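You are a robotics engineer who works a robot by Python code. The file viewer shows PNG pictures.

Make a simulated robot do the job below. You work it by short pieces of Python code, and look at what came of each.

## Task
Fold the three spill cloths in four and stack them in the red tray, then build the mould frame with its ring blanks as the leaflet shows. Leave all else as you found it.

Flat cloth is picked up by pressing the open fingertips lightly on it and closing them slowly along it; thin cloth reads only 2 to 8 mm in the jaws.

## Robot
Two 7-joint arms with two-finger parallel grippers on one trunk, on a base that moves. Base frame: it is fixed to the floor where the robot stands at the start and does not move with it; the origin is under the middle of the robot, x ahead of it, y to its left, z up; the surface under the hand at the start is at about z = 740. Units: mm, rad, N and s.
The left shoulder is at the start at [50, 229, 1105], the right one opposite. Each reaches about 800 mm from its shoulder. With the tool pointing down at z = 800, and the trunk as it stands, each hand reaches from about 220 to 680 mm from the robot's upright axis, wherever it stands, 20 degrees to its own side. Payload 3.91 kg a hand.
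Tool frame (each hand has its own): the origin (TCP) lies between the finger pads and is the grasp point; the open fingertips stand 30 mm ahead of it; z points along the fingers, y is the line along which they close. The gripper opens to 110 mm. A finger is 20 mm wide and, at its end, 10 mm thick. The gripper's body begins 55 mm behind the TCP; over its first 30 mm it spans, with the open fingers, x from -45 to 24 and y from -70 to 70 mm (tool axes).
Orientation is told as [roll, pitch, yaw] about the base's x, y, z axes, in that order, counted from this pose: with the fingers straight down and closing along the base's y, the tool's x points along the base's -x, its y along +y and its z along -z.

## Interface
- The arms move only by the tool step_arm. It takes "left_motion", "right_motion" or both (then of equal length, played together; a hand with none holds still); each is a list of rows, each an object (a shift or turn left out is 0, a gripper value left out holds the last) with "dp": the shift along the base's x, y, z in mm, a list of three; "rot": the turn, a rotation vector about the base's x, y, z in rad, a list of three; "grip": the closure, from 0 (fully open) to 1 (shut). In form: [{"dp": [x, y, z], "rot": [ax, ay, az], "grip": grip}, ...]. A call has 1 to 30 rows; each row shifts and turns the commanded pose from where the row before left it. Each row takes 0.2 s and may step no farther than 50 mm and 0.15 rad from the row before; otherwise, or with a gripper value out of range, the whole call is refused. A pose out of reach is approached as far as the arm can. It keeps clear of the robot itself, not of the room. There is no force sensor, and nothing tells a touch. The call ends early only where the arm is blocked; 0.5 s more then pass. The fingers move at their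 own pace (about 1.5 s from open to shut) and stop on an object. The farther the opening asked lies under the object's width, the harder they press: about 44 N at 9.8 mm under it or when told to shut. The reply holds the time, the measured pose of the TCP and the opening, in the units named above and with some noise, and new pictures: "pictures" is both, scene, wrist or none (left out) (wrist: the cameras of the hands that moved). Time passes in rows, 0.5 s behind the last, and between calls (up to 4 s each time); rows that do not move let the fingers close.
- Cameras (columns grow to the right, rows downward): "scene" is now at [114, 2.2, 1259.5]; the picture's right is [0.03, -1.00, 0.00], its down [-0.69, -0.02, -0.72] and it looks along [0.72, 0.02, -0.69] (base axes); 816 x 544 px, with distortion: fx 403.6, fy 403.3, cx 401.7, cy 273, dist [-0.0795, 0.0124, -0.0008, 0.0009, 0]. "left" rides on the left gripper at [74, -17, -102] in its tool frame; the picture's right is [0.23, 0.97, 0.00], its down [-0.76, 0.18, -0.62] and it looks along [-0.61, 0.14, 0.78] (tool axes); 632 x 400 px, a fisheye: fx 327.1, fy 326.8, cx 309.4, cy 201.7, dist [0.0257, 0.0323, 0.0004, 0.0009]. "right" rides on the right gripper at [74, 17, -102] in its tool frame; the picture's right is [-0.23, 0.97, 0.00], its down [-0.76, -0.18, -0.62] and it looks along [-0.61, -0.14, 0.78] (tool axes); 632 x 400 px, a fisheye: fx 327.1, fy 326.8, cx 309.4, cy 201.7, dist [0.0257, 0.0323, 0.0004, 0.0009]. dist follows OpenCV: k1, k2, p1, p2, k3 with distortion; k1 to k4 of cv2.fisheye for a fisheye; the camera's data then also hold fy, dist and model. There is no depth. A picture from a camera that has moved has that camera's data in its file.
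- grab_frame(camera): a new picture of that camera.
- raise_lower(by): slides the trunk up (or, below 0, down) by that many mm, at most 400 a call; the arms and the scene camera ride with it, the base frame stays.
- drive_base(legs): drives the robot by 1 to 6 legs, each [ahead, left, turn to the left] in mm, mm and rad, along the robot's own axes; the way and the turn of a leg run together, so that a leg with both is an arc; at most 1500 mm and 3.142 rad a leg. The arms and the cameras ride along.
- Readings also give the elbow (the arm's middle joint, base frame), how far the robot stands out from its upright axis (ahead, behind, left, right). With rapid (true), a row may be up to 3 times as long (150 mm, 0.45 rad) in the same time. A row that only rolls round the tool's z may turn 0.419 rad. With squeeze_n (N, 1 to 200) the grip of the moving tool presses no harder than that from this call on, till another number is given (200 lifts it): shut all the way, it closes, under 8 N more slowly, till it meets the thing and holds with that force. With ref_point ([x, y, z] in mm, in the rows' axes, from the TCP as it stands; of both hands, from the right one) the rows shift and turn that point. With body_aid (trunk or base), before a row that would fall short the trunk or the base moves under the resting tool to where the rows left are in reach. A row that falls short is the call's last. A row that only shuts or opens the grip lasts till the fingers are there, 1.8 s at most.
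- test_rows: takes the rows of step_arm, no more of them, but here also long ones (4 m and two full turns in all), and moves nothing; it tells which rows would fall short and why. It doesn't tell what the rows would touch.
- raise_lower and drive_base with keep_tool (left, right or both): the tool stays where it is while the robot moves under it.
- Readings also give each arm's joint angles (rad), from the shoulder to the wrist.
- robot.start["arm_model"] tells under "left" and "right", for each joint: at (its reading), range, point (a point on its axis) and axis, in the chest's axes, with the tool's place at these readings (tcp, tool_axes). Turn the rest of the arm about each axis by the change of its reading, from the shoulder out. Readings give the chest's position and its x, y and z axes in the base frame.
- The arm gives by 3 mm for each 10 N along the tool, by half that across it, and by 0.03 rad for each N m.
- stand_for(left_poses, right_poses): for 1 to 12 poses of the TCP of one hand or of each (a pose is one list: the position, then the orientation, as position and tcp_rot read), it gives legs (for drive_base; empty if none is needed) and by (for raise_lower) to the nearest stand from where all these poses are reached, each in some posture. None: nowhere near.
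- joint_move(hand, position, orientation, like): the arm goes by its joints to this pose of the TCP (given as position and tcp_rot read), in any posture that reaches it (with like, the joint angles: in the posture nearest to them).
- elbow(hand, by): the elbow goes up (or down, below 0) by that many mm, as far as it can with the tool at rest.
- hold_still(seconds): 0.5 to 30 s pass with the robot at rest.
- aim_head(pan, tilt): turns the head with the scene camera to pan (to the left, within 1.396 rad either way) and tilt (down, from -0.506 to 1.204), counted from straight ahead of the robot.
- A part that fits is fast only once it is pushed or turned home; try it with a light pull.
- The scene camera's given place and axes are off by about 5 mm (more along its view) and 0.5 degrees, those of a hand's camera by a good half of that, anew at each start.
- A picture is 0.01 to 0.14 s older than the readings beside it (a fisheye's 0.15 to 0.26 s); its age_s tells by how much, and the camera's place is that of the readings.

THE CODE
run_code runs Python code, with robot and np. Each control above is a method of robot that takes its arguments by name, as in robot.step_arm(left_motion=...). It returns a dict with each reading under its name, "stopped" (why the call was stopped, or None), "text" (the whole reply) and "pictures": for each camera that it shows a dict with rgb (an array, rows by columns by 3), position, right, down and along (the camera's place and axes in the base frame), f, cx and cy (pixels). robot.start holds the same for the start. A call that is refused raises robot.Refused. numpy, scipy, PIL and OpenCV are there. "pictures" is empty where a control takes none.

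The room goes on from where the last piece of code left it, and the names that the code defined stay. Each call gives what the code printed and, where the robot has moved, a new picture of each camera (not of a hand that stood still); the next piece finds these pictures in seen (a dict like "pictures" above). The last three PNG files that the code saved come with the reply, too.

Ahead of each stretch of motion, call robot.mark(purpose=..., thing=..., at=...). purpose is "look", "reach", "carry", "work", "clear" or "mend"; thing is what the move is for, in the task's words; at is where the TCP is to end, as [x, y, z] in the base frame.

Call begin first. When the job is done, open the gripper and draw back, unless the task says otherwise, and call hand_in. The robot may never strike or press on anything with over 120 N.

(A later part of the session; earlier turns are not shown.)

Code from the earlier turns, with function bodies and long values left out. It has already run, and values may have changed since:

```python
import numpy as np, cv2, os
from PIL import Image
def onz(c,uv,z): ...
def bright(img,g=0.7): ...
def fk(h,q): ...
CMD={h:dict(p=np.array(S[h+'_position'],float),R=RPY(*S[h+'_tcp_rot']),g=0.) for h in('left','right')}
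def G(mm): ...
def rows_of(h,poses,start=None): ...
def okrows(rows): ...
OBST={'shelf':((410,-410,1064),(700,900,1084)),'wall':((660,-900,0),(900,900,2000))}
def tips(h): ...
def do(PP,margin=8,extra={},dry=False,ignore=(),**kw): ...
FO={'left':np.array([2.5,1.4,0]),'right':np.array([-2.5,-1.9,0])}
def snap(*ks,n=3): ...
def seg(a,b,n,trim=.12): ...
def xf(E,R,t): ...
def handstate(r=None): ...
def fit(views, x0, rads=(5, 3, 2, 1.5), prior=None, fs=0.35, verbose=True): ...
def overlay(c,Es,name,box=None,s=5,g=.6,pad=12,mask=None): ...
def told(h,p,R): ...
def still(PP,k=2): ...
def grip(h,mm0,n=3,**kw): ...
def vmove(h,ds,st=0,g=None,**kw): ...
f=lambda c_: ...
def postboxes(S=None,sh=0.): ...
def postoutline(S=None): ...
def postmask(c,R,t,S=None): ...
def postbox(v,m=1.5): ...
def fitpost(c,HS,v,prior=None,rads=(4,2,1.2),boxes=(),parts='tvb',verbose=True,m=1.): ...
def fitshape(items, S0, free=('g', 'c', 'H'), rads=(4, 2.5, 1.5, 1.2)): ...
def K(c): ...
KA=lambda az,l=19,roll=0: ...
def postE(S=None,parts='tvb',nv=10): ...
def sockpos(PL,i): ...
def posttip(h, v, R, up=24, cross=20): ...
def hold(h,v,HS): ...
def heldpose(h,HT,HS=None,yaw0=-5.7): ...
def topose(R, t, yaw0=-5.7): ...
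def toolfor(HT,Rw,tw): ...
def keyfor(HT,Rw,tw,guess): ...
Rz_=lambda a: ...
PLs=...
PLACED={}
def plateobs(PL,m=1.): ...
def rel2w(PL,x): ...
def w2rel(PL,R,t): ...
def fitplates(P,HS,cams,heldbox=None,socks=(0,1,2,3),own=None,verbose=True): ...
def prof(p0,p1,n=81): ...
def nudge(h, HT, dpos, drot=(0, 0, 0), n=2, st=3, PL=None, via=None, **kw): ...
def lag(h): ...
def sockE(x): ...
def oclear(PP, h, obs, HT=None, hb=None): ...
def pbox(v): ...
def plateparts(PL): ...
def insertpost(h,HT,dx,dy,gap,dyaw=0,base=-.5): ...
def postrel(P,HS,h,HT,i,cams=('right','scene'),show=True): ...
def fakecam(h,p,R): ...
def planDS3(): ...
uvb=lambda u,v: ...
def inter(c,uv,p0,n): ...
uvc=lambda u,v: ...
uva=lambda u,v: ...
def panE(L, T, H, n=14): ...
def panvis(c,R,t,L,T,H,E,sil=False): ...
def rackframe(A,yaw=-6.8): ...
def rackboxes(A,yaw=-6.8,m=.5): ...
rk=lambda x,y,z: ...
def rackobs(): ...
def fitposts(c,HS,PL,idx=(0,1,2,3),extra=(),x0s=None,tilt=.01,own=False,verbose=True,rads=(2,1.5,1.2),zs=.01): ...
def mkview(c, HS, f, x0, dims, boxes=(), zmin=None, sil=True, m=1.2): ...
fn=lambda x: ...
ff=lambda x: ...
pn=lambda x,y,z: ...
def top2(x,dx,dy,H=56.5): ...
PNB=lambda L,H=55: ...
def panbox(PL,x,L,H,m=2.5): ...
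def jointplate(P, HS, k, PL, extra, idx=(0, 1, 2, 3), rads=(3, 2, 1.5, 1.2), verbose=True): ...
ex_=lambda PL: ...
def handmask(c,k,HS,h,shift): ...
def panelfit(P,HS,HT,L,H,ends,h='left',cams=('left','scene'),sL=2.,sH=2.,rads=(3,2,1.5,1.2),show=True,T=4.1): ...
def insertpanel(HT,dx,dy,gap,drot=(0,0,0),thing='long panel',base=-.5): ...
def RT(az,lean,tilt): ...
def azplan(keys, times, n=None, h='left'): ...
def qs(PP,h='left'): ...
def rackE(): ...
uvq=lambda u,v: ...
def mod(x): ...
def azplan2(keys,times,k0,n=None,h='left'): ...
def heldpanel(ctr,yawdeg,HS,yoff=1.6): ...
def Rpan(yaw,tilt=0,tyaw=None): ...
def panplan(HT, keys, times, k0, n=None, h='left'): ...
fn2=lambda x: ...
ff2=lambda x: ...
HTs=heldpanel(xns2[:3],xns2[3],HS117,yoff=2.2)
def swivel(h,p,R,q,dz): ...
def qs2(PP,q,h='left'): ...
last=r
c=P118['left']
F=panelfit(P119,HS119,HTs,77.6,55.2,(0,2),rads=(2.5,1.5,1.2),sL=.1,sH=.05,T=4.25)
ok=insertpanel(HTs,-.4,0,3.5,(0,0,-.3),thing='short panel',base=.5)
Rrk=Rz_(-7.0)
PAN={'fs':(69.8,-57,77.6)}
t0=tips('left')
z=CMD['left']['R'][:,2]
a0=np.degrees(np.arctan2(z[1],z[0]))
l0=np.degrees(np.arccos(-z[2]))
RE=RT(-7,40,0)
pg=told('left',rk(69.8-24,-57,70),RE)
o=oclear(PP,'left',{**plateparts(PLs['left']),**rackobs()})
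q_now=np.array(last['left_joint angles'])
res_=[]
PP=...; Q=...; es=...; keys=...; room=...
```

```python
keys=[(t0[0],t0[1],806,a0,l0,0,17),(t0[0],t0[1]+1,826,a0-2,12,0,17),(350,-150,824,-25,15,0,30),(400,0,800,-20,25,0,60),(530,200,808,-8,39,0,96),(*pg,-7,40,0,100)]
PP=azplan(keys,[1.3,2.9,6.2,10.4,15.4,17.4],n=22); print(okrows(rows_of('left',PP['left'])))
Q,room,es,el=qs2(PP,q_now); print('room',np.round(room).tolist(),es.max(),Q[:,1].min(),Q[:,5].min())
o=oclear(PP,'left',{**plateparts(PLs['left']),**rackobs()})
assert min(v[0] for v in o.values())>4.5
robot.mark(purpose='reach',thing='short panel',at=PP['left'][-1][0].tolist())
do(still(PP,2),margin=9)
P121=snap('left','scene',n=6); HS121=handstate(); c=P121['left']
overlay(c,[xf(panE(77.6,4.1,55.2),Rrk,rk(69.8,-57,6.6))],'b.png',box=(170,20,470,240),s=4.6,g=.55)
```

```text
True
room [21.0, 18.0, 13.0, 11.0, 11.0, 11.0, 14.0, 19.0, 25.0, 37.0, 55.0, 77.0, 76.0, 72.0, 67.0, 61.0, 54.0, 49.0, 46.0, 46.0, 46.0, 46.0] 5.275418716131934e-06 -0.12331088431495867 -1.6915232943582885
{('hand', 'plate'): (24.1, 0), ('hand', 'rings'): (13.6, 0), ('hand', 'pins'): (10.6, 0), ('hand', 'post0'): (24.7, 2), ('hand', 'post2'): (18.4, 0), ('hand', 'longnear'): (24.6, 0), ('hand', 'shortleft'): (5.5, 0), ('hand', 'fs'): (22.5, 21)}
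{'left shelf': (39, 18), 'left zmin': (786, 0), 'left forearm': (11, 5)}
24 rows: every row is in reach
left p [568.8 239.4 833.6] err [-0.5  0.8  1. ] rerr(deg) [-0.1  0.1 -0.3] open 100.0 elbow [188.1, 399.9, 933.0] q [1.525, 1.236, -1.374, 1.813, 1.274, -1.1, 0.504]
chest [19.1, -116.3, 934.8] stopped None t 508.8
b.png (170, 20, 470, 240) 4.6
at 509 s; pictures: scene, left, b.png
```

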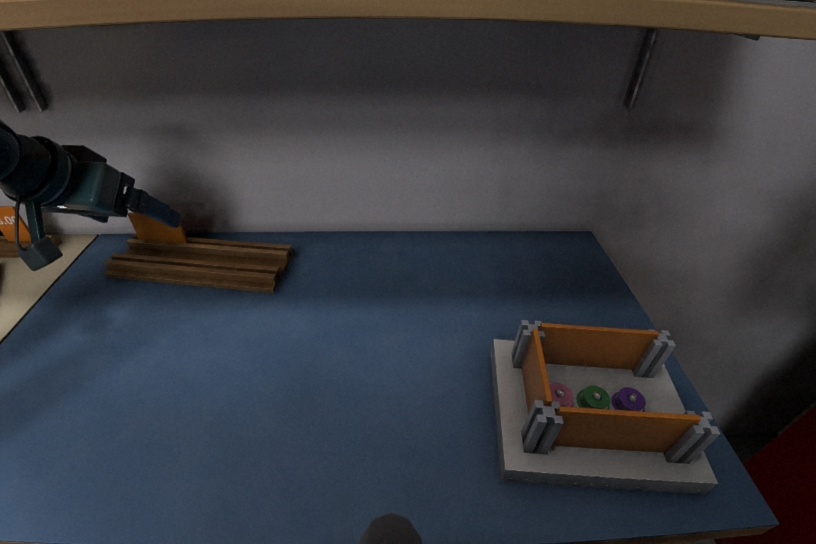

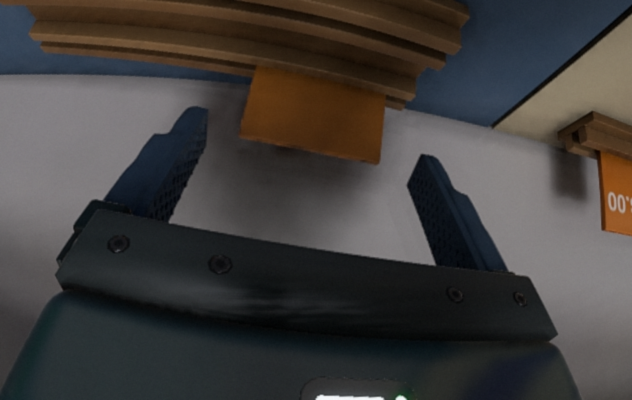

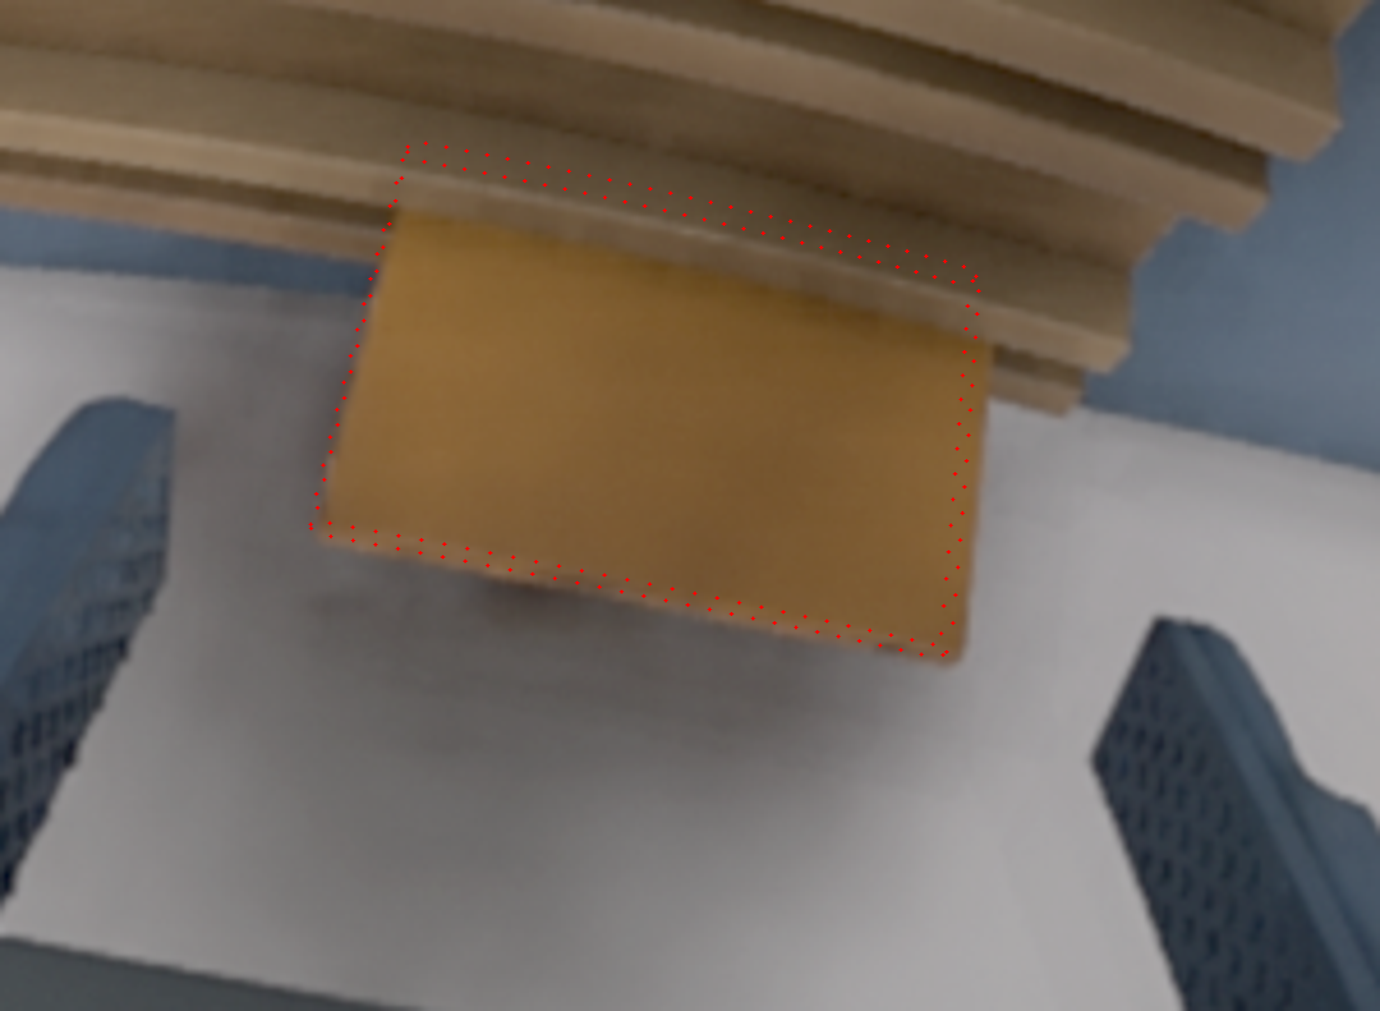

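```python
c=P121['left']; HS=HS121; f4=lambda x:(Rz_(x[3]),np.array(x[:3]))
x=np.r_[rk(69.8,-57+1.6,6.6+.5),-7]
for rads in ((5,3),(2,1.5,1.2)):
    V=[mkview(c,HS,f4,x,lambda x:(77.6,4.2,55.2),zmin=17)]
    x,M=fit(V,x,rads=rads,prior=[9,9,9,.5])
xfs=x.copy()
def padE(HS,h='left'):
    p,R,op=HS[h]; L=[]
    for s_ in(1,-1): L+=[seg((-10,s_*op/2,30),(10,s_*op/2,30),7,0),seg((10,s_*op/2,30),(10,s_*op/2,-20),12,0),seg((-10,s_*op/2,30),(-10,s_*op/2,-20),12,0)]
    return xf(np.concatenate(L),R,p+R@FO[h])
overlay(c,[V[0][1](x),padE(HS)],'b.png',box=(150,50,470,260),s=4.3,g=.55)
print('table edge',[np.round(onz(c,uv,xfs[2]-6.6),1) for uv in((430,116),(470,122),(200,79))])
```

```text
n [52] sig 0.21 px x [608.62, 237.23, 746.47, -7.14] +- [0.15, 0.04, 0.06, 0.17]
n [52] sig 0.19 px x [608.58, 237.25, 746.5, -7.2] +- [0.16, 0.04, 0.07, 0.17]
b.png (150, 50, 470, 260) 4.3
table edge [array([654.5, 322.5, 739.9]), array([649.4, 354.4, 739.9]), array([652.4, 146.4, 739.9])]
at 509 s; pictures: b.png
```

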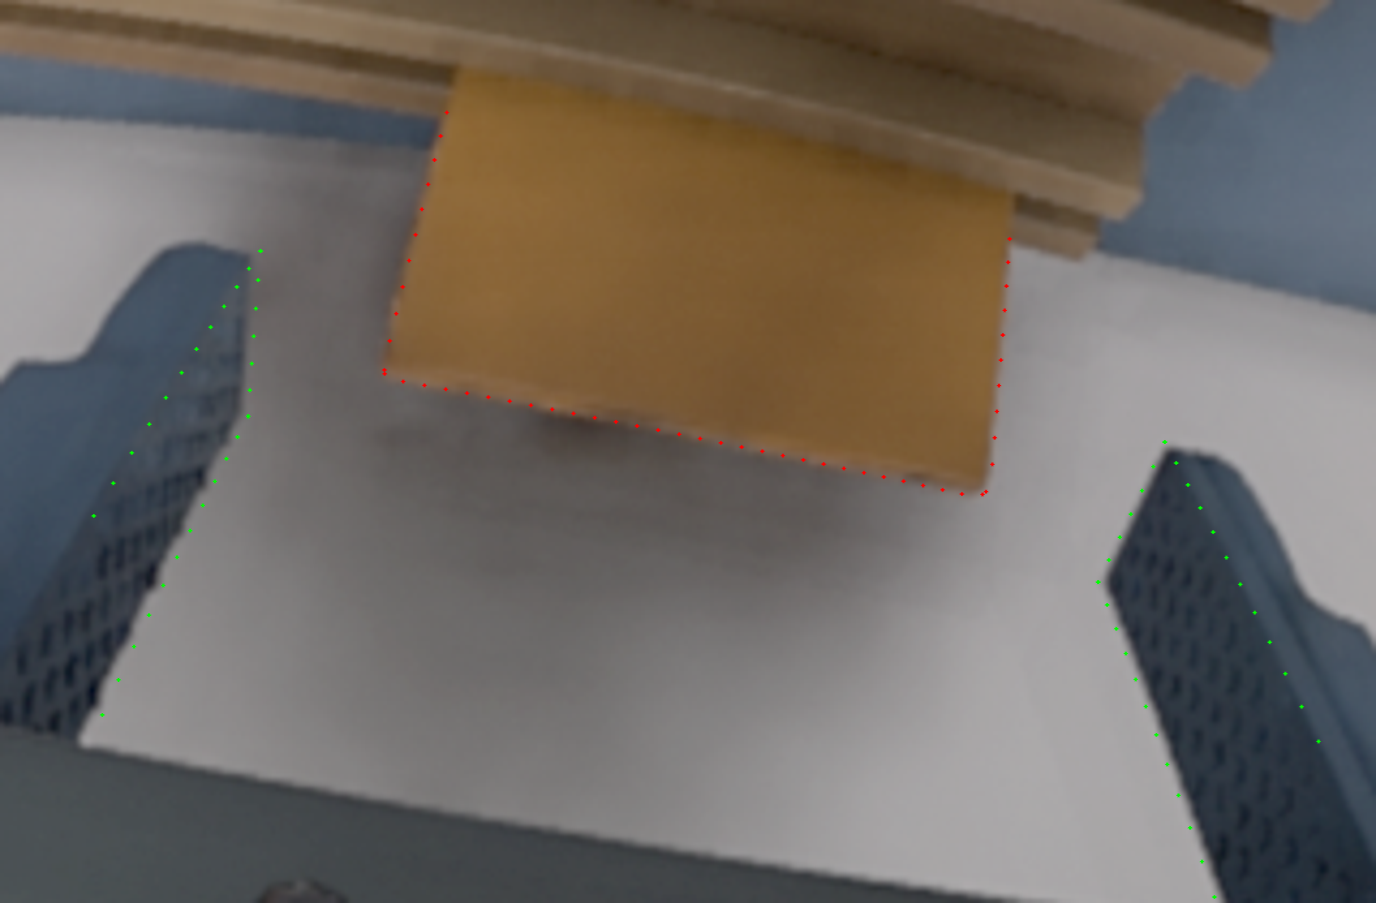

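```python
Rrk=Rz_(-7.15); RK=xfs[:3]-Rrk@np.array([69.8,-57,6.6]); RE=RT(-7.15,40,0)
gp=told('left',rk(69.8-2+7.66,-57,6.6+55.2-14+6.43),RE)+[.5,-.8,-.8]; print(gp)
PP=azplan2([(*gp,-7.15,40,0,90)],[1],(-7,40,0),n=4)
ob=rackobs(); oclear(PP,'left',ob)
robot.mark(purpose='reach',thing='short panel',at=PP['left'][-1][0].tolist())
do(still(PP,2),margin=9)
P122=snap('left',n=6); HS122=handstate(); c=P122['left']; x=xfs.copy()
for rads in ((4,2),(1.5,1.2)):
    V=[mkview(c,HS122,f4,x,lambda x:(77.6,4.2,55.2),zmin=17)]
    x,M=fit(V,x,rads=rads,prior=[9,9,9,.5])
xfs2=x.copy(); p,R,_=HS122['left']; low=p+R@(FO['left']+[10,0,30]); rel=Rz_(x[3]).T@(low-x[:3]); print('low corner in the panel frame',rel)
overlay(c,[V[0][1](x),padE(HS122)],'b.png',box=(150,20,470,250),s=4.3,g=.55)
assert abs(rel[1])<2 and -4.5<rel[0]<0 and 38.5<rel[2]<43
r=grip('left',88)
P123=snap('left','scene',n=6); HS123=handstate()
```

```text
[616.3 233.5 794.9]
{('hand', 'wall'): (21.9, 3), ('hand', 'fs'): (5.5, 3)}
{'left wall': (29, 3), 'left zmin': (788, 5)}
6 rows: every row is in reach
left p [596.9 236.9 819. ] err [-0.3  1.   1.1] rerr(deg) [-0.1  0.1 -0.1] open 90.4 elbow [211.0, 389.1, 928.1] q [1.496, 1.155, -1.379, 1.705, 1.257, -1.063, 0.478]
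chest [19.1, -116.2, 934.8] stopped None t 510.4
n [52] sig 0.18 px x [608.49, 237.25, 745.82, -7.65] +- [0.11, 0.04, 0.05, 0.14]
n [52] sig 0.17 px x [608.47, 237.26, 745.84, -7.69] +- [0.11, 0.03, 0.04, 0.13]
low corner in the panel frame [-1.8  0.1 42.1]
b.png (150, 20, 470, 250) 4.3
left p [596.8 236.9 819. ] err [-0.4  1.   1.1] rerr(deg) [-0.1  0.1 -0.1] open 77.3 elbow [211.0, 389.1, 928.1] q [1.496, 1.155, -1.379, 1.705, 1.257, -1.063, 0.478]
chest [19.1, -116.2, 934.8] stopped None t 511.7
at 512 s; pictures: scene, left, b.png
```

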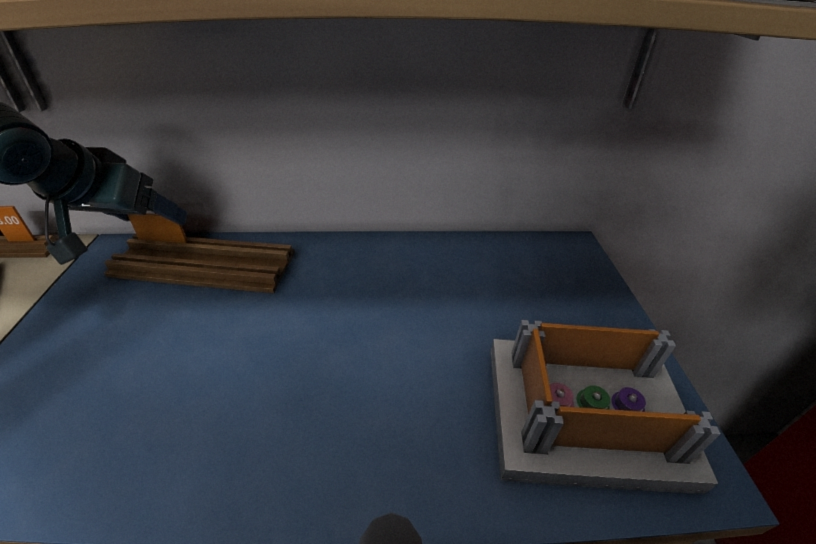

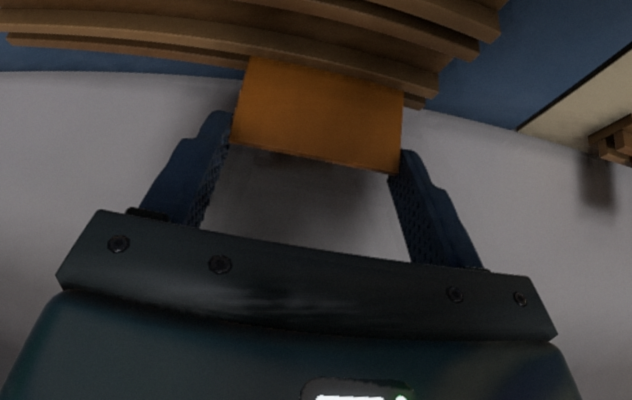

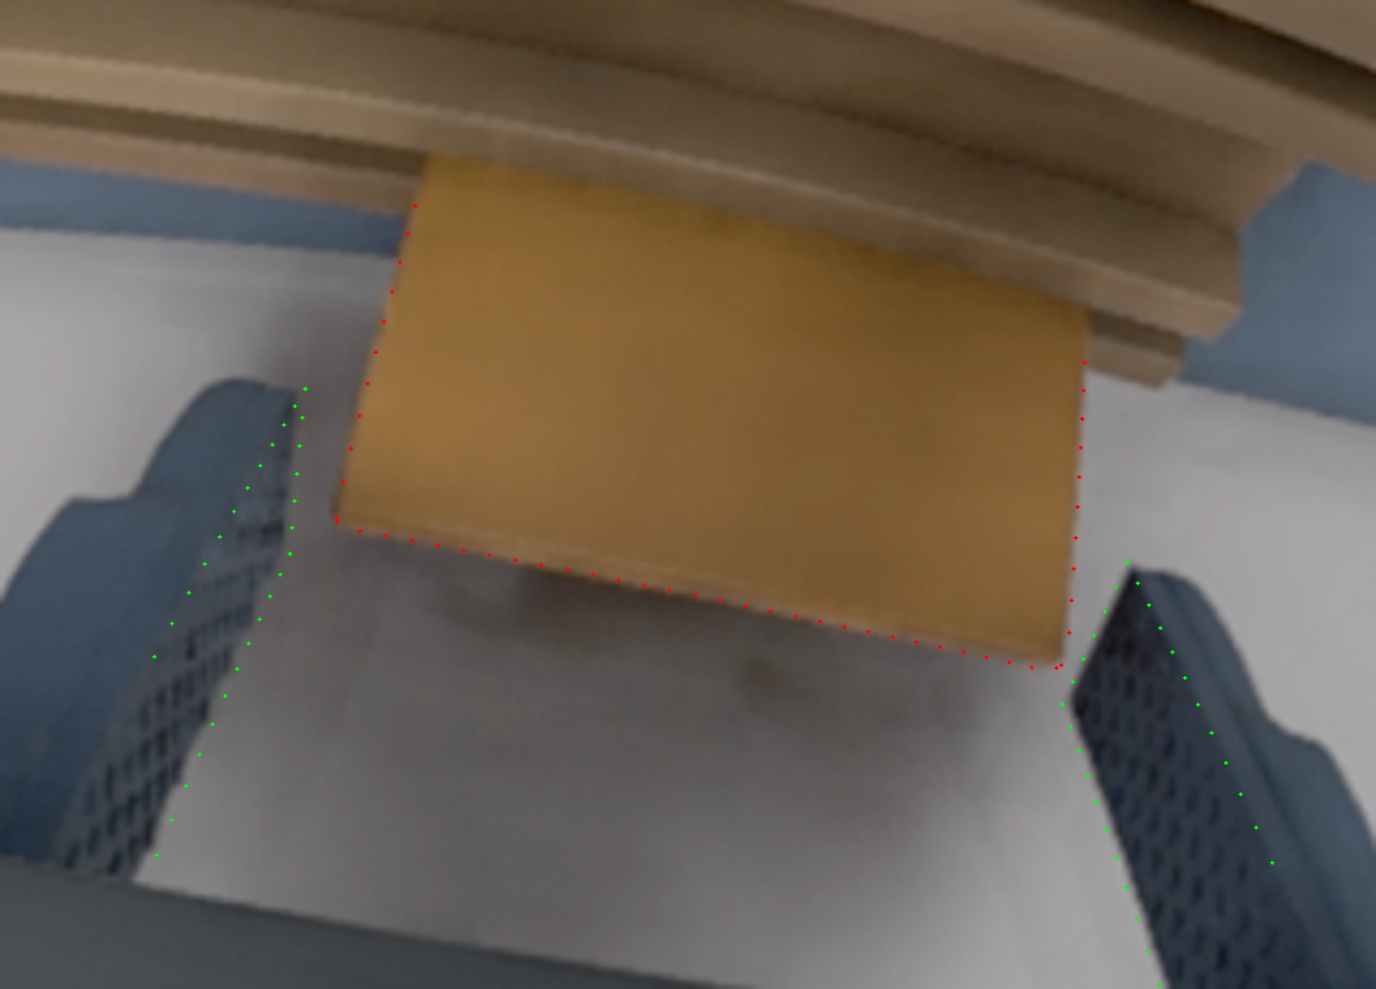

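```python
import inspect
P124=snap('left','scene'); HS124=handstate()
Image.fromarray(bright(P124['left']['rgb'],.6)).resize((1264,800),Image.BICUBIC).save('a.png')
Image.fromarray(bright(P124['scene']['rgb'],.7)).resize((1632,1088),Image.BICUBIC).save('b.png')
print(last['text'])
```

```text
clock: 511.7
left_position: [596.8, 236.9, 819.0]
left_tcp_rot: [-0.002, -0.696, -0.126]
left_opening: 77.3
left_joint angles: [1.496, 1.155, -1.379, 1.705, 1.257, -1.063, 0.478]
left_elbow: [211.0, 389.1, 928.1]
right_position: [324.1, -559.6, 867.7]
right_tcp_rot: [-0.002, 0.0, -1.574]
right_opening: 50.3
right_joint angles: [2.026, 1.644, -1.576, 2.032, -1.389, 1.988, -1.138]
right_elbow: [68.0, -656.0, 933.1]
left joints allow a turn about the tool's z of: [3.491, -2.443]
trunk travel left (down, up): [-155.0, 348.0]
robot x, y, heading: [17.2, -119.1, 0.003]
stands out: [610.0, 300.0, 570.0, 600.0]
chest position: [19.1, -116.2, 934.8]
chest axes: [[1.0, 0.0026, 0.0], [-0.0026, 1.0, 0.0], [0.0, 0.0, 1.0]]
head pan, tilt: [-0.002, 0.7]
at 512 s; pictures: a.png, b.png
```

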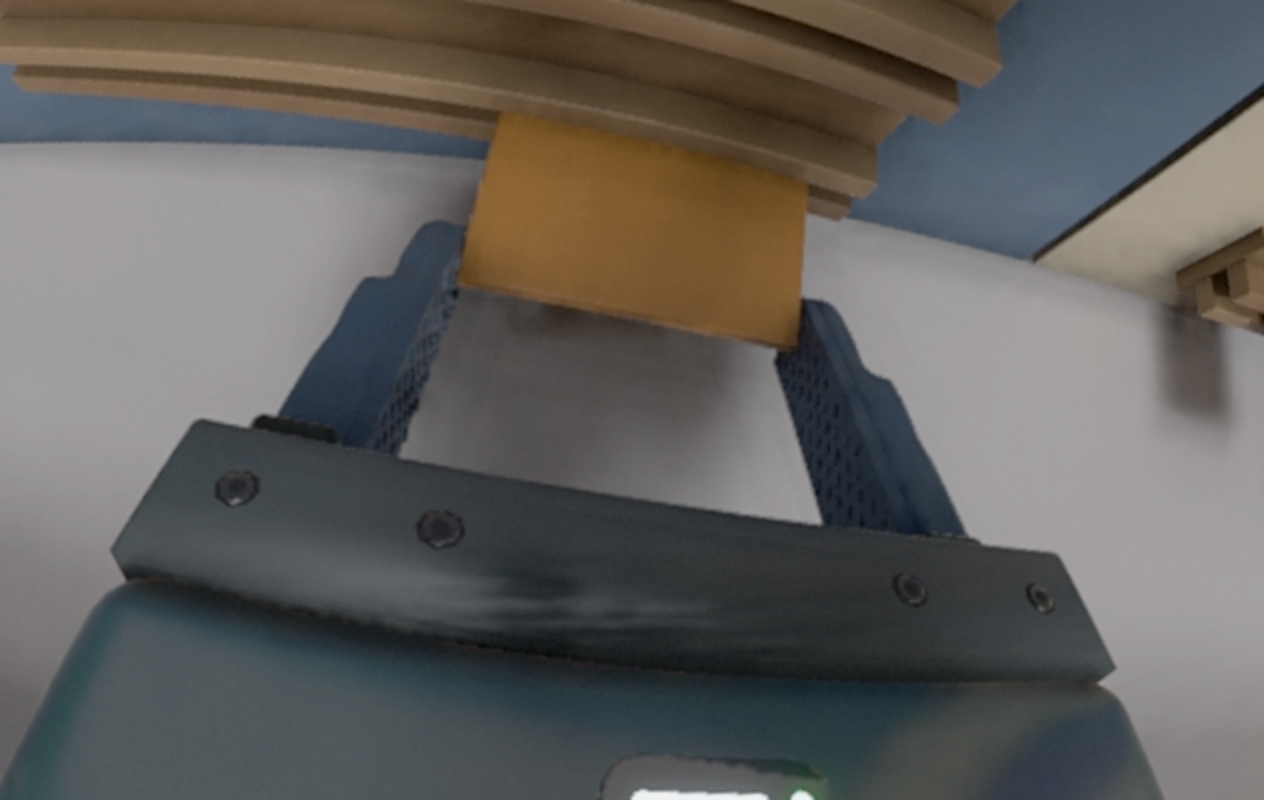

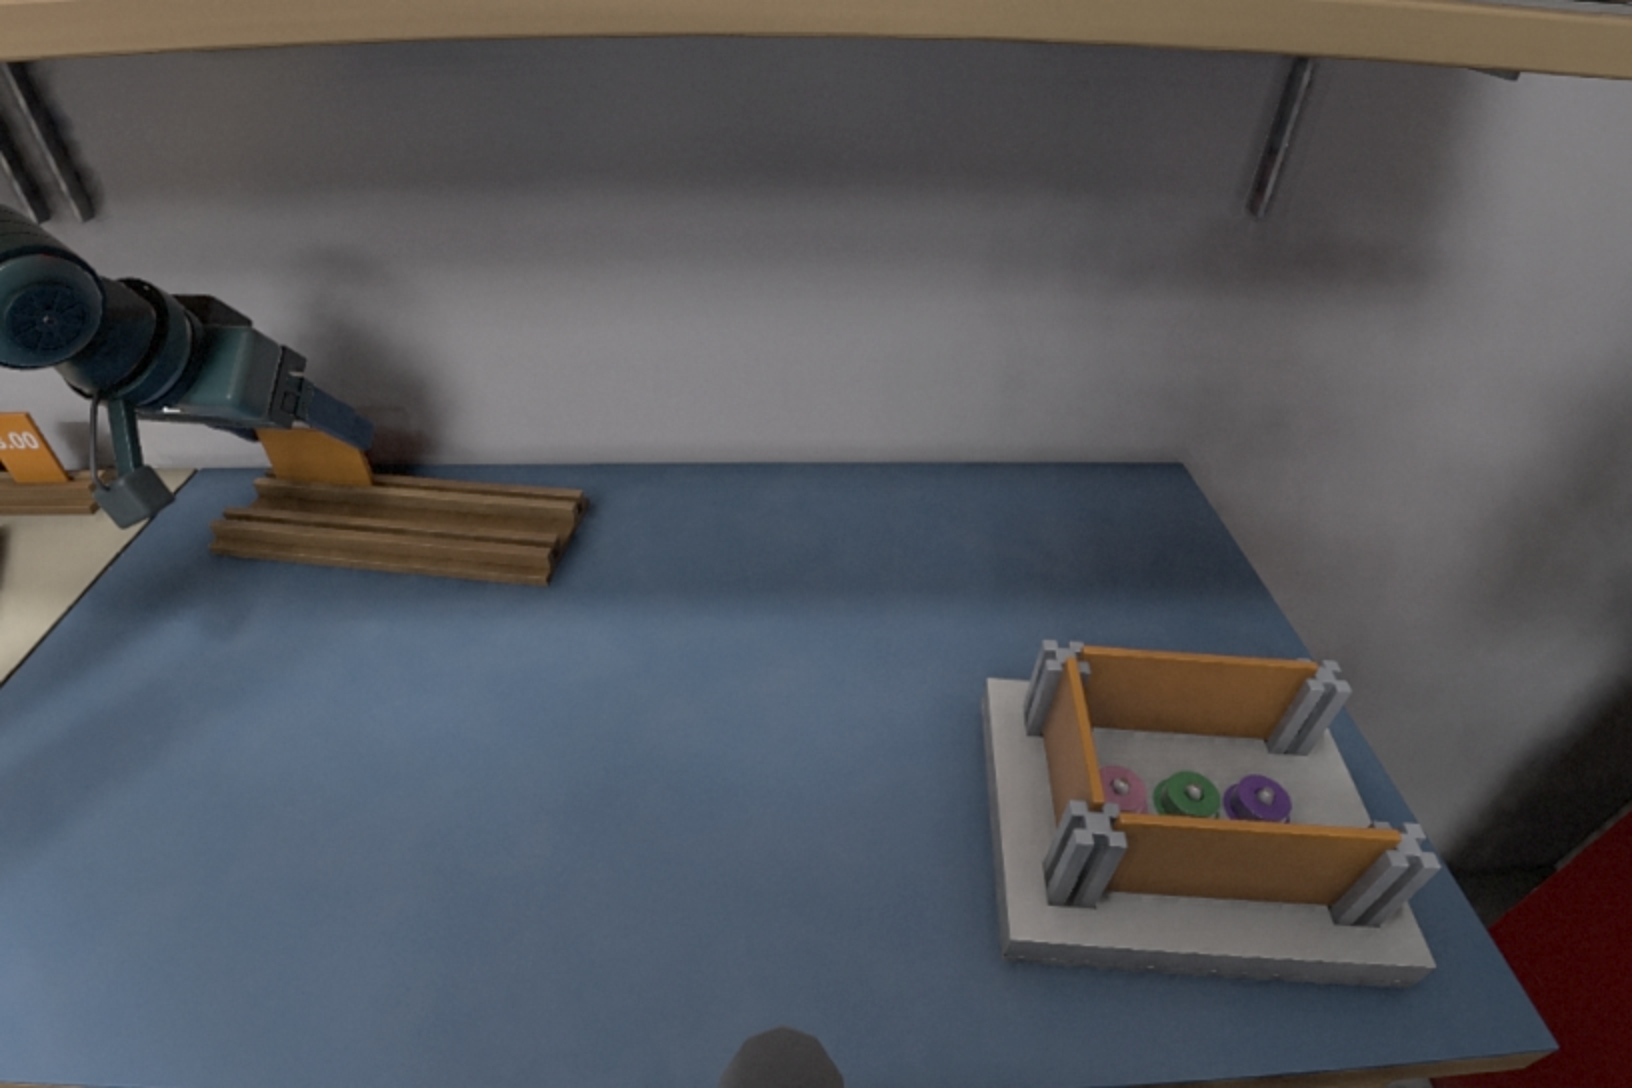

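```python
print(xfs2)
HT=hold('left',xfs2,HS123); print(HT)
overlay(P124['left'],[xf(panE(77.6,4.2,55.2),*heldpose('left',HT,HS124))],'a.png',s=6,g=.55,pad=30)
```

```text
[608.5 237.3 745.8  -7.7]
(array([[-0.8, -0. , -0.6],
       [-0. ,  1. , -0. ],
       [ 0.6,  0. , -0.8]]), array([38.1,  2. , 63.5]))
a.png (197, 8, 432, 204) 5.96
at 512 s; pictures: a.png
```

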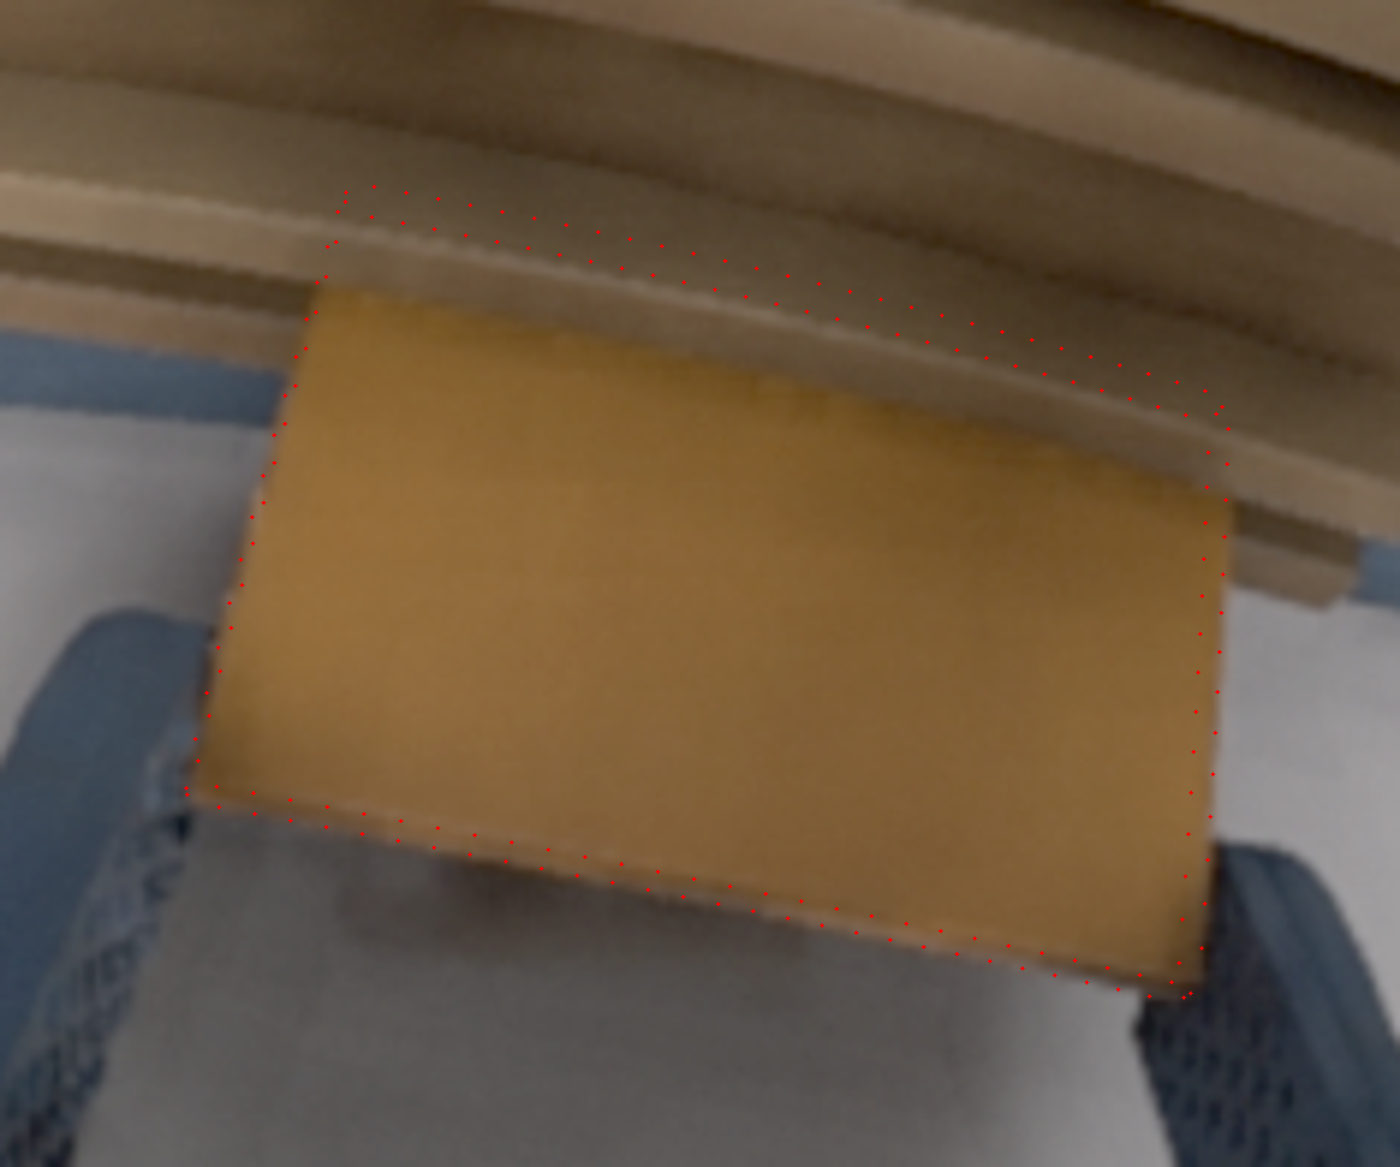

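```python
PAN.pop('fs',None)
PLs['left']=np.array([349.9,-301.2,760.8,-5.5,0.5,-0.3])
Rw,tw=rel2w(PLs['left'],[0,-62.1,50.3+9,-90,0,0]); print(tw)
q0=np.array(last['left_joint angles'])
def tryplan(keys,times):
    PP=panplan(HT,keys,times,k0=(-7.7,0))
    Q,room,es,el=qs2(PP,q0)
    print('n',len(PP['left']))
    for i,(p,R,g) in enumerate(PP['left']):
        print(i,np.round(p).tolist(),np.round(p+R@HT[1]).tolist(),np.round(Q[i],2).tolist(),round(room[i]),round(es[i],1),np.round(el[i]).tolist())
    oclear(PP,'left',{**plateparts(PLs['left']),**rackobs()},HT,PNB(77.6))
    do(PP,dry=True)
    return PP
keys=[(608.5,237.3,767,-7.7,0),(585,225,782,-10,0),(480,70,805,-38,0),(385,-170,835,-75,0),(349,-320,834,-93,0),(tw[0],tw[1],tw[2],-95.5,0)]
PP=tryplan(keys,[1.3,2.4,6.5,11,14,15.8])
```

```text
[ 343.6 -363.5  819.6]
n 22
0 [597.0, 236.0, 821.0] [609.0, 237.0, 748.0] [1.5, 1.16, -1.38, 1.71, 1.25, -1.07, 0.48] 58 0.0 [211.0, 389.0, 928.0]
1 [597.0, 237.0, 830.0] [609.0, 237.0, 756.0] [1.51, 1.16, -1.37, 1.7, 1.27, -1.09, 0.47] 49 0.0 [212.0, 389.0, 931.0]
2 [596.0, 237.0, 842.0] [608.0, 237.0, 769.0] [1.54, 1.15, -1.36, 1.7, 1.28, -1.11, 0.46] 37 0.0 [212.0, 388.0, 934.0]
3 [578.0, 228.0, 853.0] [589.0, 228.0, 780.0] [1.55, 1.19, -1.35, 1.78, 1.31, -1.14, 0.47] 25 0.0 [202.0, 394.0, 937.0]
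4 [558.0, 212.0, 860.0] [570.0, 211.0, 787.0] [1.56, 1.22, -1.33, 1.86, 1.34, -1.16, 0.46] 18 0.0 [193.0, 398.0, 939.0]
5 [537.0, 187.0, 865.0] [549.0, 186.0, 792.0] [1.57, 1.24, -1.32, 1.95, 1.38, -1.17, 0.45] 13 0.0 [188.0, 400.0, 940.0]
6 [516.0, 156.0, 869.0] [527.0, 153.0, 796.0] [1.58, 1.24, -1.31, 2.03, 1.42, -1.17, 0.43] 10 0.0 [188.0, 400.0, 941.0]
7 [495.0, 121.0, 873.0] [506.0, 117.0, 800.0] [1.59, 1.22, -1.3, 2.1, 1.46, -1.17, 0.41] 10 0.0 [194.0, 397.0, 943.0]
8 [475.0, 85.0, 877.0] [485.0, 80.0, 804.0] [1.6, 1.18, -1.29, 2.16, 1.5, -1.17, 0.4] 13 0.0 [206.0, 392.0, 945.0]
9 [456.0, 49.0, 882.0] [466.0, 43.0, 809.0] [1.62, 1.11, -1.28, 2.2, 1.53, -1.18, 0.4] 16 0.0 [223.0, 383.0, 948.0]
10 [438.0, 8.0, 889.0] [447.0, 1.0, 816.0] [1.64, 1.02, -1.27, 2.22, 1.56, -1.19, 0.4] 18 0.0 [247.0, 367.0, 953.0]
11 [421.0, -35.0, 896.0] [429.0, -44.0, 823.0] [1.66, 0.9, -1.26, 2.22, 1.59, -1.19, 0.4] 20 0.0 [275.0, 344.0, 959.0]
12 [405.0, -80.0, 903.0] [412.0, -89.0, 829.0] [1.68, 0.77, -1.26, 2.19, 1.61, -1.18, 0.39] 21 0.0 [304.0, 314.0, 966.0]
13 [390.0, -124.0, 907.0] [396.0, -134.0, 834.0] [1.69, 0.63, -1.27, 2.14, 1.62, -1.17, 0.37] 21 0.0 [329.0, 279.0, 972.0]
14 [378.0, -167.0, 908.0] [383.0, -177.0, 835.0] [1.69, 0.49, -1.28, 2.08, 1.62, -1.16, 0.34] 21 0.0 [349.0, 242.0, 975.0]
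15 [367.0, -211.0, 908.0] [371.0, -222.0, 835.0] [1.7, 0.35, -1.29, 1.99, 1.63, -1.14, 0.29] 20 0.0 [364.0, 200.0, 977.0]
16 [357.0, -255.0, 908.0] [360.0, -266.0, 835.0] [1.69, 0.2, -1.3, 1.88, 1.64, -1.13, 0.21] 18 0.0 [374.0, 157.0, 978.0]
17 [350.0, -293.0, 907.0] [352.0, -304.0, 834.0] [1.69, 0.08, -1.31, 1.76, 1.66, -1.12, 0.14] 16 0.0 [377.0, 119.0, 978.0]
18 [346.0, -320.0, 906.0] [347.0, -332.0, 833.0] [1.69, -0.0, -1.32, 1.68, 1.67, -1.11, 0.09] 16 0.0 [376.0, 92.0, 978.0]
19 [344.0, -340.0, 900.0] [345.0, -352.0, 827.0] [1.69, -0.07, -1.33, 1.62, 1.66, -1.1, 0.06] 18 0.0 [375.0, 73.0, 975.0]
20 [343.0, -349.0, 895.0] [344.0, -361.0, 821.0] [1.68, -0.09, -1.34, 1.59, 1.65, -1.09, 0.05] 20 0.0 [374.0, 64.0, 973.0]
21 [343.0, -352.0, 893.0] [344.0, -363.0, 820.0] [1.68, -0.1, -1.34, 1.58, 1.65, -1.09, 0.05] 20 0.0 [373.0, 62.0, 972.0]
{('hand', 'wall'): (22.7, 0), ('part', 'post1'): (8.6, 21), ('part', 'post0'): (24.2, 16), ('part', 'post3'): (9.0, 21), ('part', 'longnear'): (7.4, 21), ('part', 'longfar'): (7.2, 21), ('part', 'shortleft'): (19.3, 15), ('part', 'rack'): (0.0, 0)}
{'left shelf': (3, 6), 'left wall': (35, 1), 'left leaflet': (33, 20), 'left zmin': (791, 0), 'left forearm': (10, 6)}
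22 rows: every row is in reach
NOT OK ['left shelf'] True
at 512 s; pictures: scene
```

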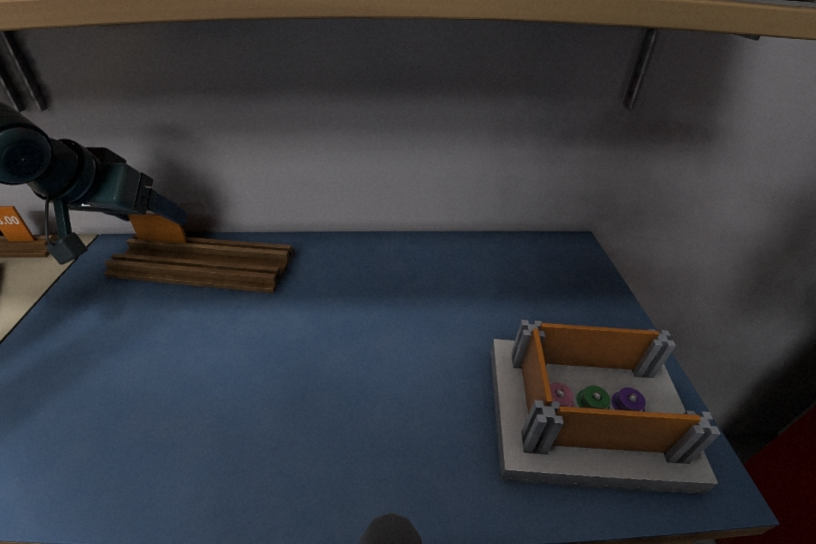

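```python
keys=[(608.5,237.3,765,-7.7,0),(588,228,771,-9.5,0),(455,100,778,-30,0),(375,-95,812,-62,0),(352,-225,829,-84,0),(345,-335,828,-94,0),(tw[0],tw[1],tw[2],-95.5,0)]
PP=tryplan(keys,[1.3,2.2,6.4,10.6,13.4,15.8,17])
sh=np.array(last['chest position'])
print([round(float(np.linalg.norm(fk('left',q)[2][5]-fk('left',q)[2][1]))) for q in qs2(PP,q0)[0]])
print(OBST)
```

```text
n 21
0 [597.0, 236.0, 822.0] [609.0, 237.0, 748.0] [1.5, 1.16, -1.38, 1.71, 1.25, -1.07, 0.48] 57 0.0 [211.0, 389.0, 929.0]
1 [597.0, 237.0, 831.0] [609.0, 237.0, 758.0] [1.52, 1.16, -1.37, 1.7, 1.27, -1.09, 0.47] 47 0.0 [212.0, 389.0, 931.0]
2 [593.0, 235.0, 841.0] [605.0, 236.0, 768.0] [1.53, 1.16, -1.36, 1.72, 1.28, -1.11, 0.47] 38 0.0 [210.0, 390.0, 934.0]
3 [567.0, 223.0, 845.0] [579.0, 223.0, 772.0] [1.54, 1.22, -1.35, 1.83, 1.3, -1.13, 0.48] 33 0.0 [195.0, 397.0, 935.0]
4 [539.0, 203.0, 847.0] [550.0, 202.0, 774.0] [1.54, 1.27, -1.34, 1.95, 1.32, -1.13, 0.49] 31 0.0 [180.0, 403.0, 936.0]
5 [507.0, 176.0, 848.0] [518.0, 174.0, 775.0] [1.54, 1.31, -1.34, 2.08, 1.34, -1.14, 0.51] 33 0.0 [168.0, 407.0, 937.0]
6 [476.0, 144.0, 849.0] [487.0, 141.0, 776.0] [1.55, 1.33, -1.33, 2.21, 1.36, -1.14, 0.53] 43 0.0 [163.0, 409.0, 938.0]
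7 [449.0, 111.0, 851.0] [460.0, 107.0, 777.0] [1.56, 1.31, -1.32, 2.3, 1.38, -1.15, 0.55] 55 0.0 [167.0, 407.0, 939.0]
8 [428.0, 76.0, 854.0] [438.0, 71.0, 781.0] [1.58, 1.26, -1.3, 2.37, 1.41, -1.16, 0.57] 64 0.0 [183.0, 402.0, 941.0]
9 [408.0, 36.0, 862.0] [418.0, 30.0, 789.0] [1.6, 1.16, -1.29, 2.4, 1.44, -1.17, 0.59] 69 0.0 [209.0, 390.0, 945.0]
10 [391.0, -8.0, 871.0] [400.0, -15.0, 797.0] [1.63, 1.03, -1.28, 2.41, 1.47, -1.18, 0.6] 70 0.0 [244.0, 369.0, 951.0]
11 [376.0, -52.0, 879.0] [384.0, -61.0, 806.0] [1.65, 0.88, -1.27, 2.38, 1.5, -1.19, 0.6] 68 0.0 [279.0, 341.0, 958.0]
12 [366.0, -95.0, 887.0] [373.0, -104.0, 813.0] [1.67, 0.74, -1.28, 2.33, 1.52, -1.18, 0.56] 62 0.0 [310.0, 307.0, 965.0]
13 [358.0, -137.0, 894.0] [364.0, -147.0, 821.0] [1.68, 0.59, -1.28, 2.24, 1.56, -1.16, 0.48] 53 0.0 [334.0, 271.0, 969.0]
14 [352.0, -179.0, 900.0] [356.0, -190.0, 827.0] [1.68, 0.45, -1.28, 2.13, 1.6, -1.15, 0.38] 42 0.0 [354.0, 231.0, 973.0]
15 [348.0, -221.0, 902.0] [351.0, -232.0, 829.0] [1.68, 0.31, -1.29, 2.01, 1.62, -1.13, 0.29] 33 0.0 [367.0, 190.0, 974.0]
16 [346.0, -267.0, 902.0] [348.0, -278.0, 829.0] [1.68, 0.17, -1.31, 1.87, 1.63, -1.12, 0.21] 26 0.0 [376.0, 145.0, 974.0]
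17 [344.0, -309.0, 901.0] [346.0, -321.0, 828.0] [1.68, 0.03, -1.32, 1.73, 1.65, -1.11, 0.12] 21 0.0 [377.0, 103.0, 975.0]
18 [343.0, -336.0, 899.0] [344.0, -348.0, 826.0] [1.68, -0.06, -1.32, 1.63, 1.65, -1.11, 0.07] 19 0.0 [375.0, 76.0, 974.0]
19 [343.0, -349.0, 894.0] [344.0, -360.0, 821.0] [1.68, -0.09, -1.33, 1.59, 1.65, -1.1, 0.05] 20 0.0 [374.0, 65.0, 972.0]
20 [343.0, -352.0, 893.0] [344.0, -363.0, 820.0] [1.67, -0.1, -1.34, 1.58, 1.65, -1.1, 0.05] 20 0.0 [373.0, 62.0, 971.0]
{('hand', 'wall'): (22.7, 0), ('part', 'post1'): (8.6, 20), ('part', 'post0'): (17.1, 15), ('part', 'post2'): (17.3, 15), ('part', 'post3'): (9.0, 20), ('part', 'longnear'): (7.2, 19), ('part', 'longfar'): (7.1, 19), ('part', 'shortleft'): (12.4, 15), ('part', 'rack'): (0.0, 0)}
{'left shelf': (15, 18), 'left wall': (35, 1), 'left leaflet': (33, 19), 'left zmin': (791, 0), 'left forearm': (19, 18)}
21 rows: every row is in reach
[431, 432, 429, 405, 375, 342, 311, 285, 268, 258, 256, 263, 279, 302, 330, 360, 394, 426, 447, 456, 458]
{'shelf': ((408, -430, 1063), (700, 900, 1082)), 'wall': ((657, -900, 0), (900, 900, 2000)), 'bracket': ((480, 343, 1048), (660, 390, 1064)), 'bracketv': ((645, 343, 935), (660, 390, 1064))}
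at 512 s; pictures: scene
```

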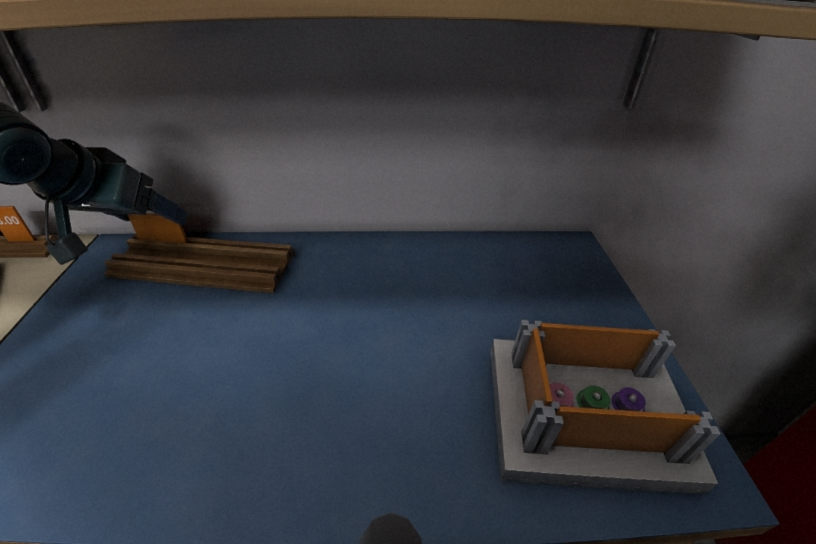

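```python
keys=[(608.5,237.3,766,-7.7,0),(590,228,772,-9.5,0),(466,98,778,-30,0),(385,-95,812,-62,0),(353,-225,829,-84,0),(345,-335,828,-94,0),(tw[0],tw[1],tw[2],-95.5,0)]
PP=panplan(HT,keys,[1.4,2.3,6.4,10.6,13.4,15.8,17],k0=(-7.7,0),n=22)
Q,room,es,el=qs2(PP,q0); print(room.round(), [round(float(np.linalg.norm(fk('left',q)[2][5]-fk('left',q)[2][1]))) for q in Q])
print([np.round(p+R@HT[1]).tolist() for p,R,g in PP['left']])
oclear({'left':PP['left'][2:]},'left',{**plateparts(PLs['left']),**rackobs()},HT,PNB(77.6))
do(PP,dry=True)
PPcarry=PP
robot.mark(purpose='carry',thing='short panel',at=PP['left'][-1][0].tolist())
r=do({'left':PP['left'][:15]})
print(r['left_elbow'],el[14].round(),r['left_joint angles'],r['chest position'])
P125=snap('left','scene'); HS125=handstate()
overlay(P125['left'],[xf(panE(77.6,4.2,55.2),*heldpose('left',HT,HS125))],'a.png',s=6,g=.55,pad=30)
```

```text
[57. 48. 38. 33. 31. 30. 35. 45. 53. 58. 59. 58. 56. 52. 45. 38. 31. 25. 20. 19. 20. 20.] [431, 432, 432, 413, 388, 359, 329, 303, 285, 272, 267, 269, 279, 293, 314, 339, 367, 399, 429, 448, 456, 458]
[[609.0, 237.0, 748.0], [609.0, 237.0, 757.0], [608.0, 237.0, 767.0], [588.0, 227.0, 772.0], [563.0, 208.0, 774.0], [535.0, 182.0, 775.0], [506.0, 151.0, 776.0], [479.0, 118.0, 777.0], [458.0, 84.0, 779.0], [438.0, 47.0, 785.0], [421.0, 6.0, 793.0], [404.0, -36.0, 801.0], [390.0, -78.0, 809.0], [378.0, -119.0, 816.0], [366.0, -159.0, 823.0], [357.0, -200.0, 828.0], [351.0, -241.0, 829.0], [348.0, -285.0, 829.0], [346.0, -324.0, 828.0], [344.0, -349.0, 826.0], [344.0, -360.0, 821.0], [344.0, -363.0, 820.0]]
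{('hand', 'wall'): (23.8, 0), ('part', 'post1'): (8.6, 19), ('part', 'post0'): (16.9, 14), ('part', 'post2'): (17.4, 14), ('part', 'post3'): (9.0, 19), ('part', 'longnear'): (7.2, 18), ('part', 'longfar'): (7.0, 18), ('part', 'shortleft'): (12.2, 14), ('part', 'rack'): (9.2, 0)}
{'left shelf': (15, 19), 'left wall': (35, 1), 'left leaflet': (33, 20), 'left zmin': (791, 0), 'left forearm': (19, 19)}
22 rows: every row is in reach
{'left shelf': (24, 5), 'left wall': (35, 1), 'left zmin': (791, 0), 'left forearm': (30, 5)}
15 rows: every row is in reach
left p [ 359.6 -147.5  897.3] err [-1.3  1.4  1.3] rerr(deg) [-0.1  0.2 -0.1] open 77.3 elbow [339.9, 260.0, 967.9] q [1.669, 0.553, -1.267, 2.196, 1.578, -1.164, 0.433]
chest [19.1, -116.2, 935.1] stopped None t 515.6
[339.9, 260.0, 967.9] [341. 259. 970.] [1.669, 0.553, -1.267, 2.196, 1.578, -1.164, 0.433] [19.1, -116.2, 935.1]
a.png (198, 9, 433, 205) 5.96
at 516 s; pictures: scene, left, a.png
```

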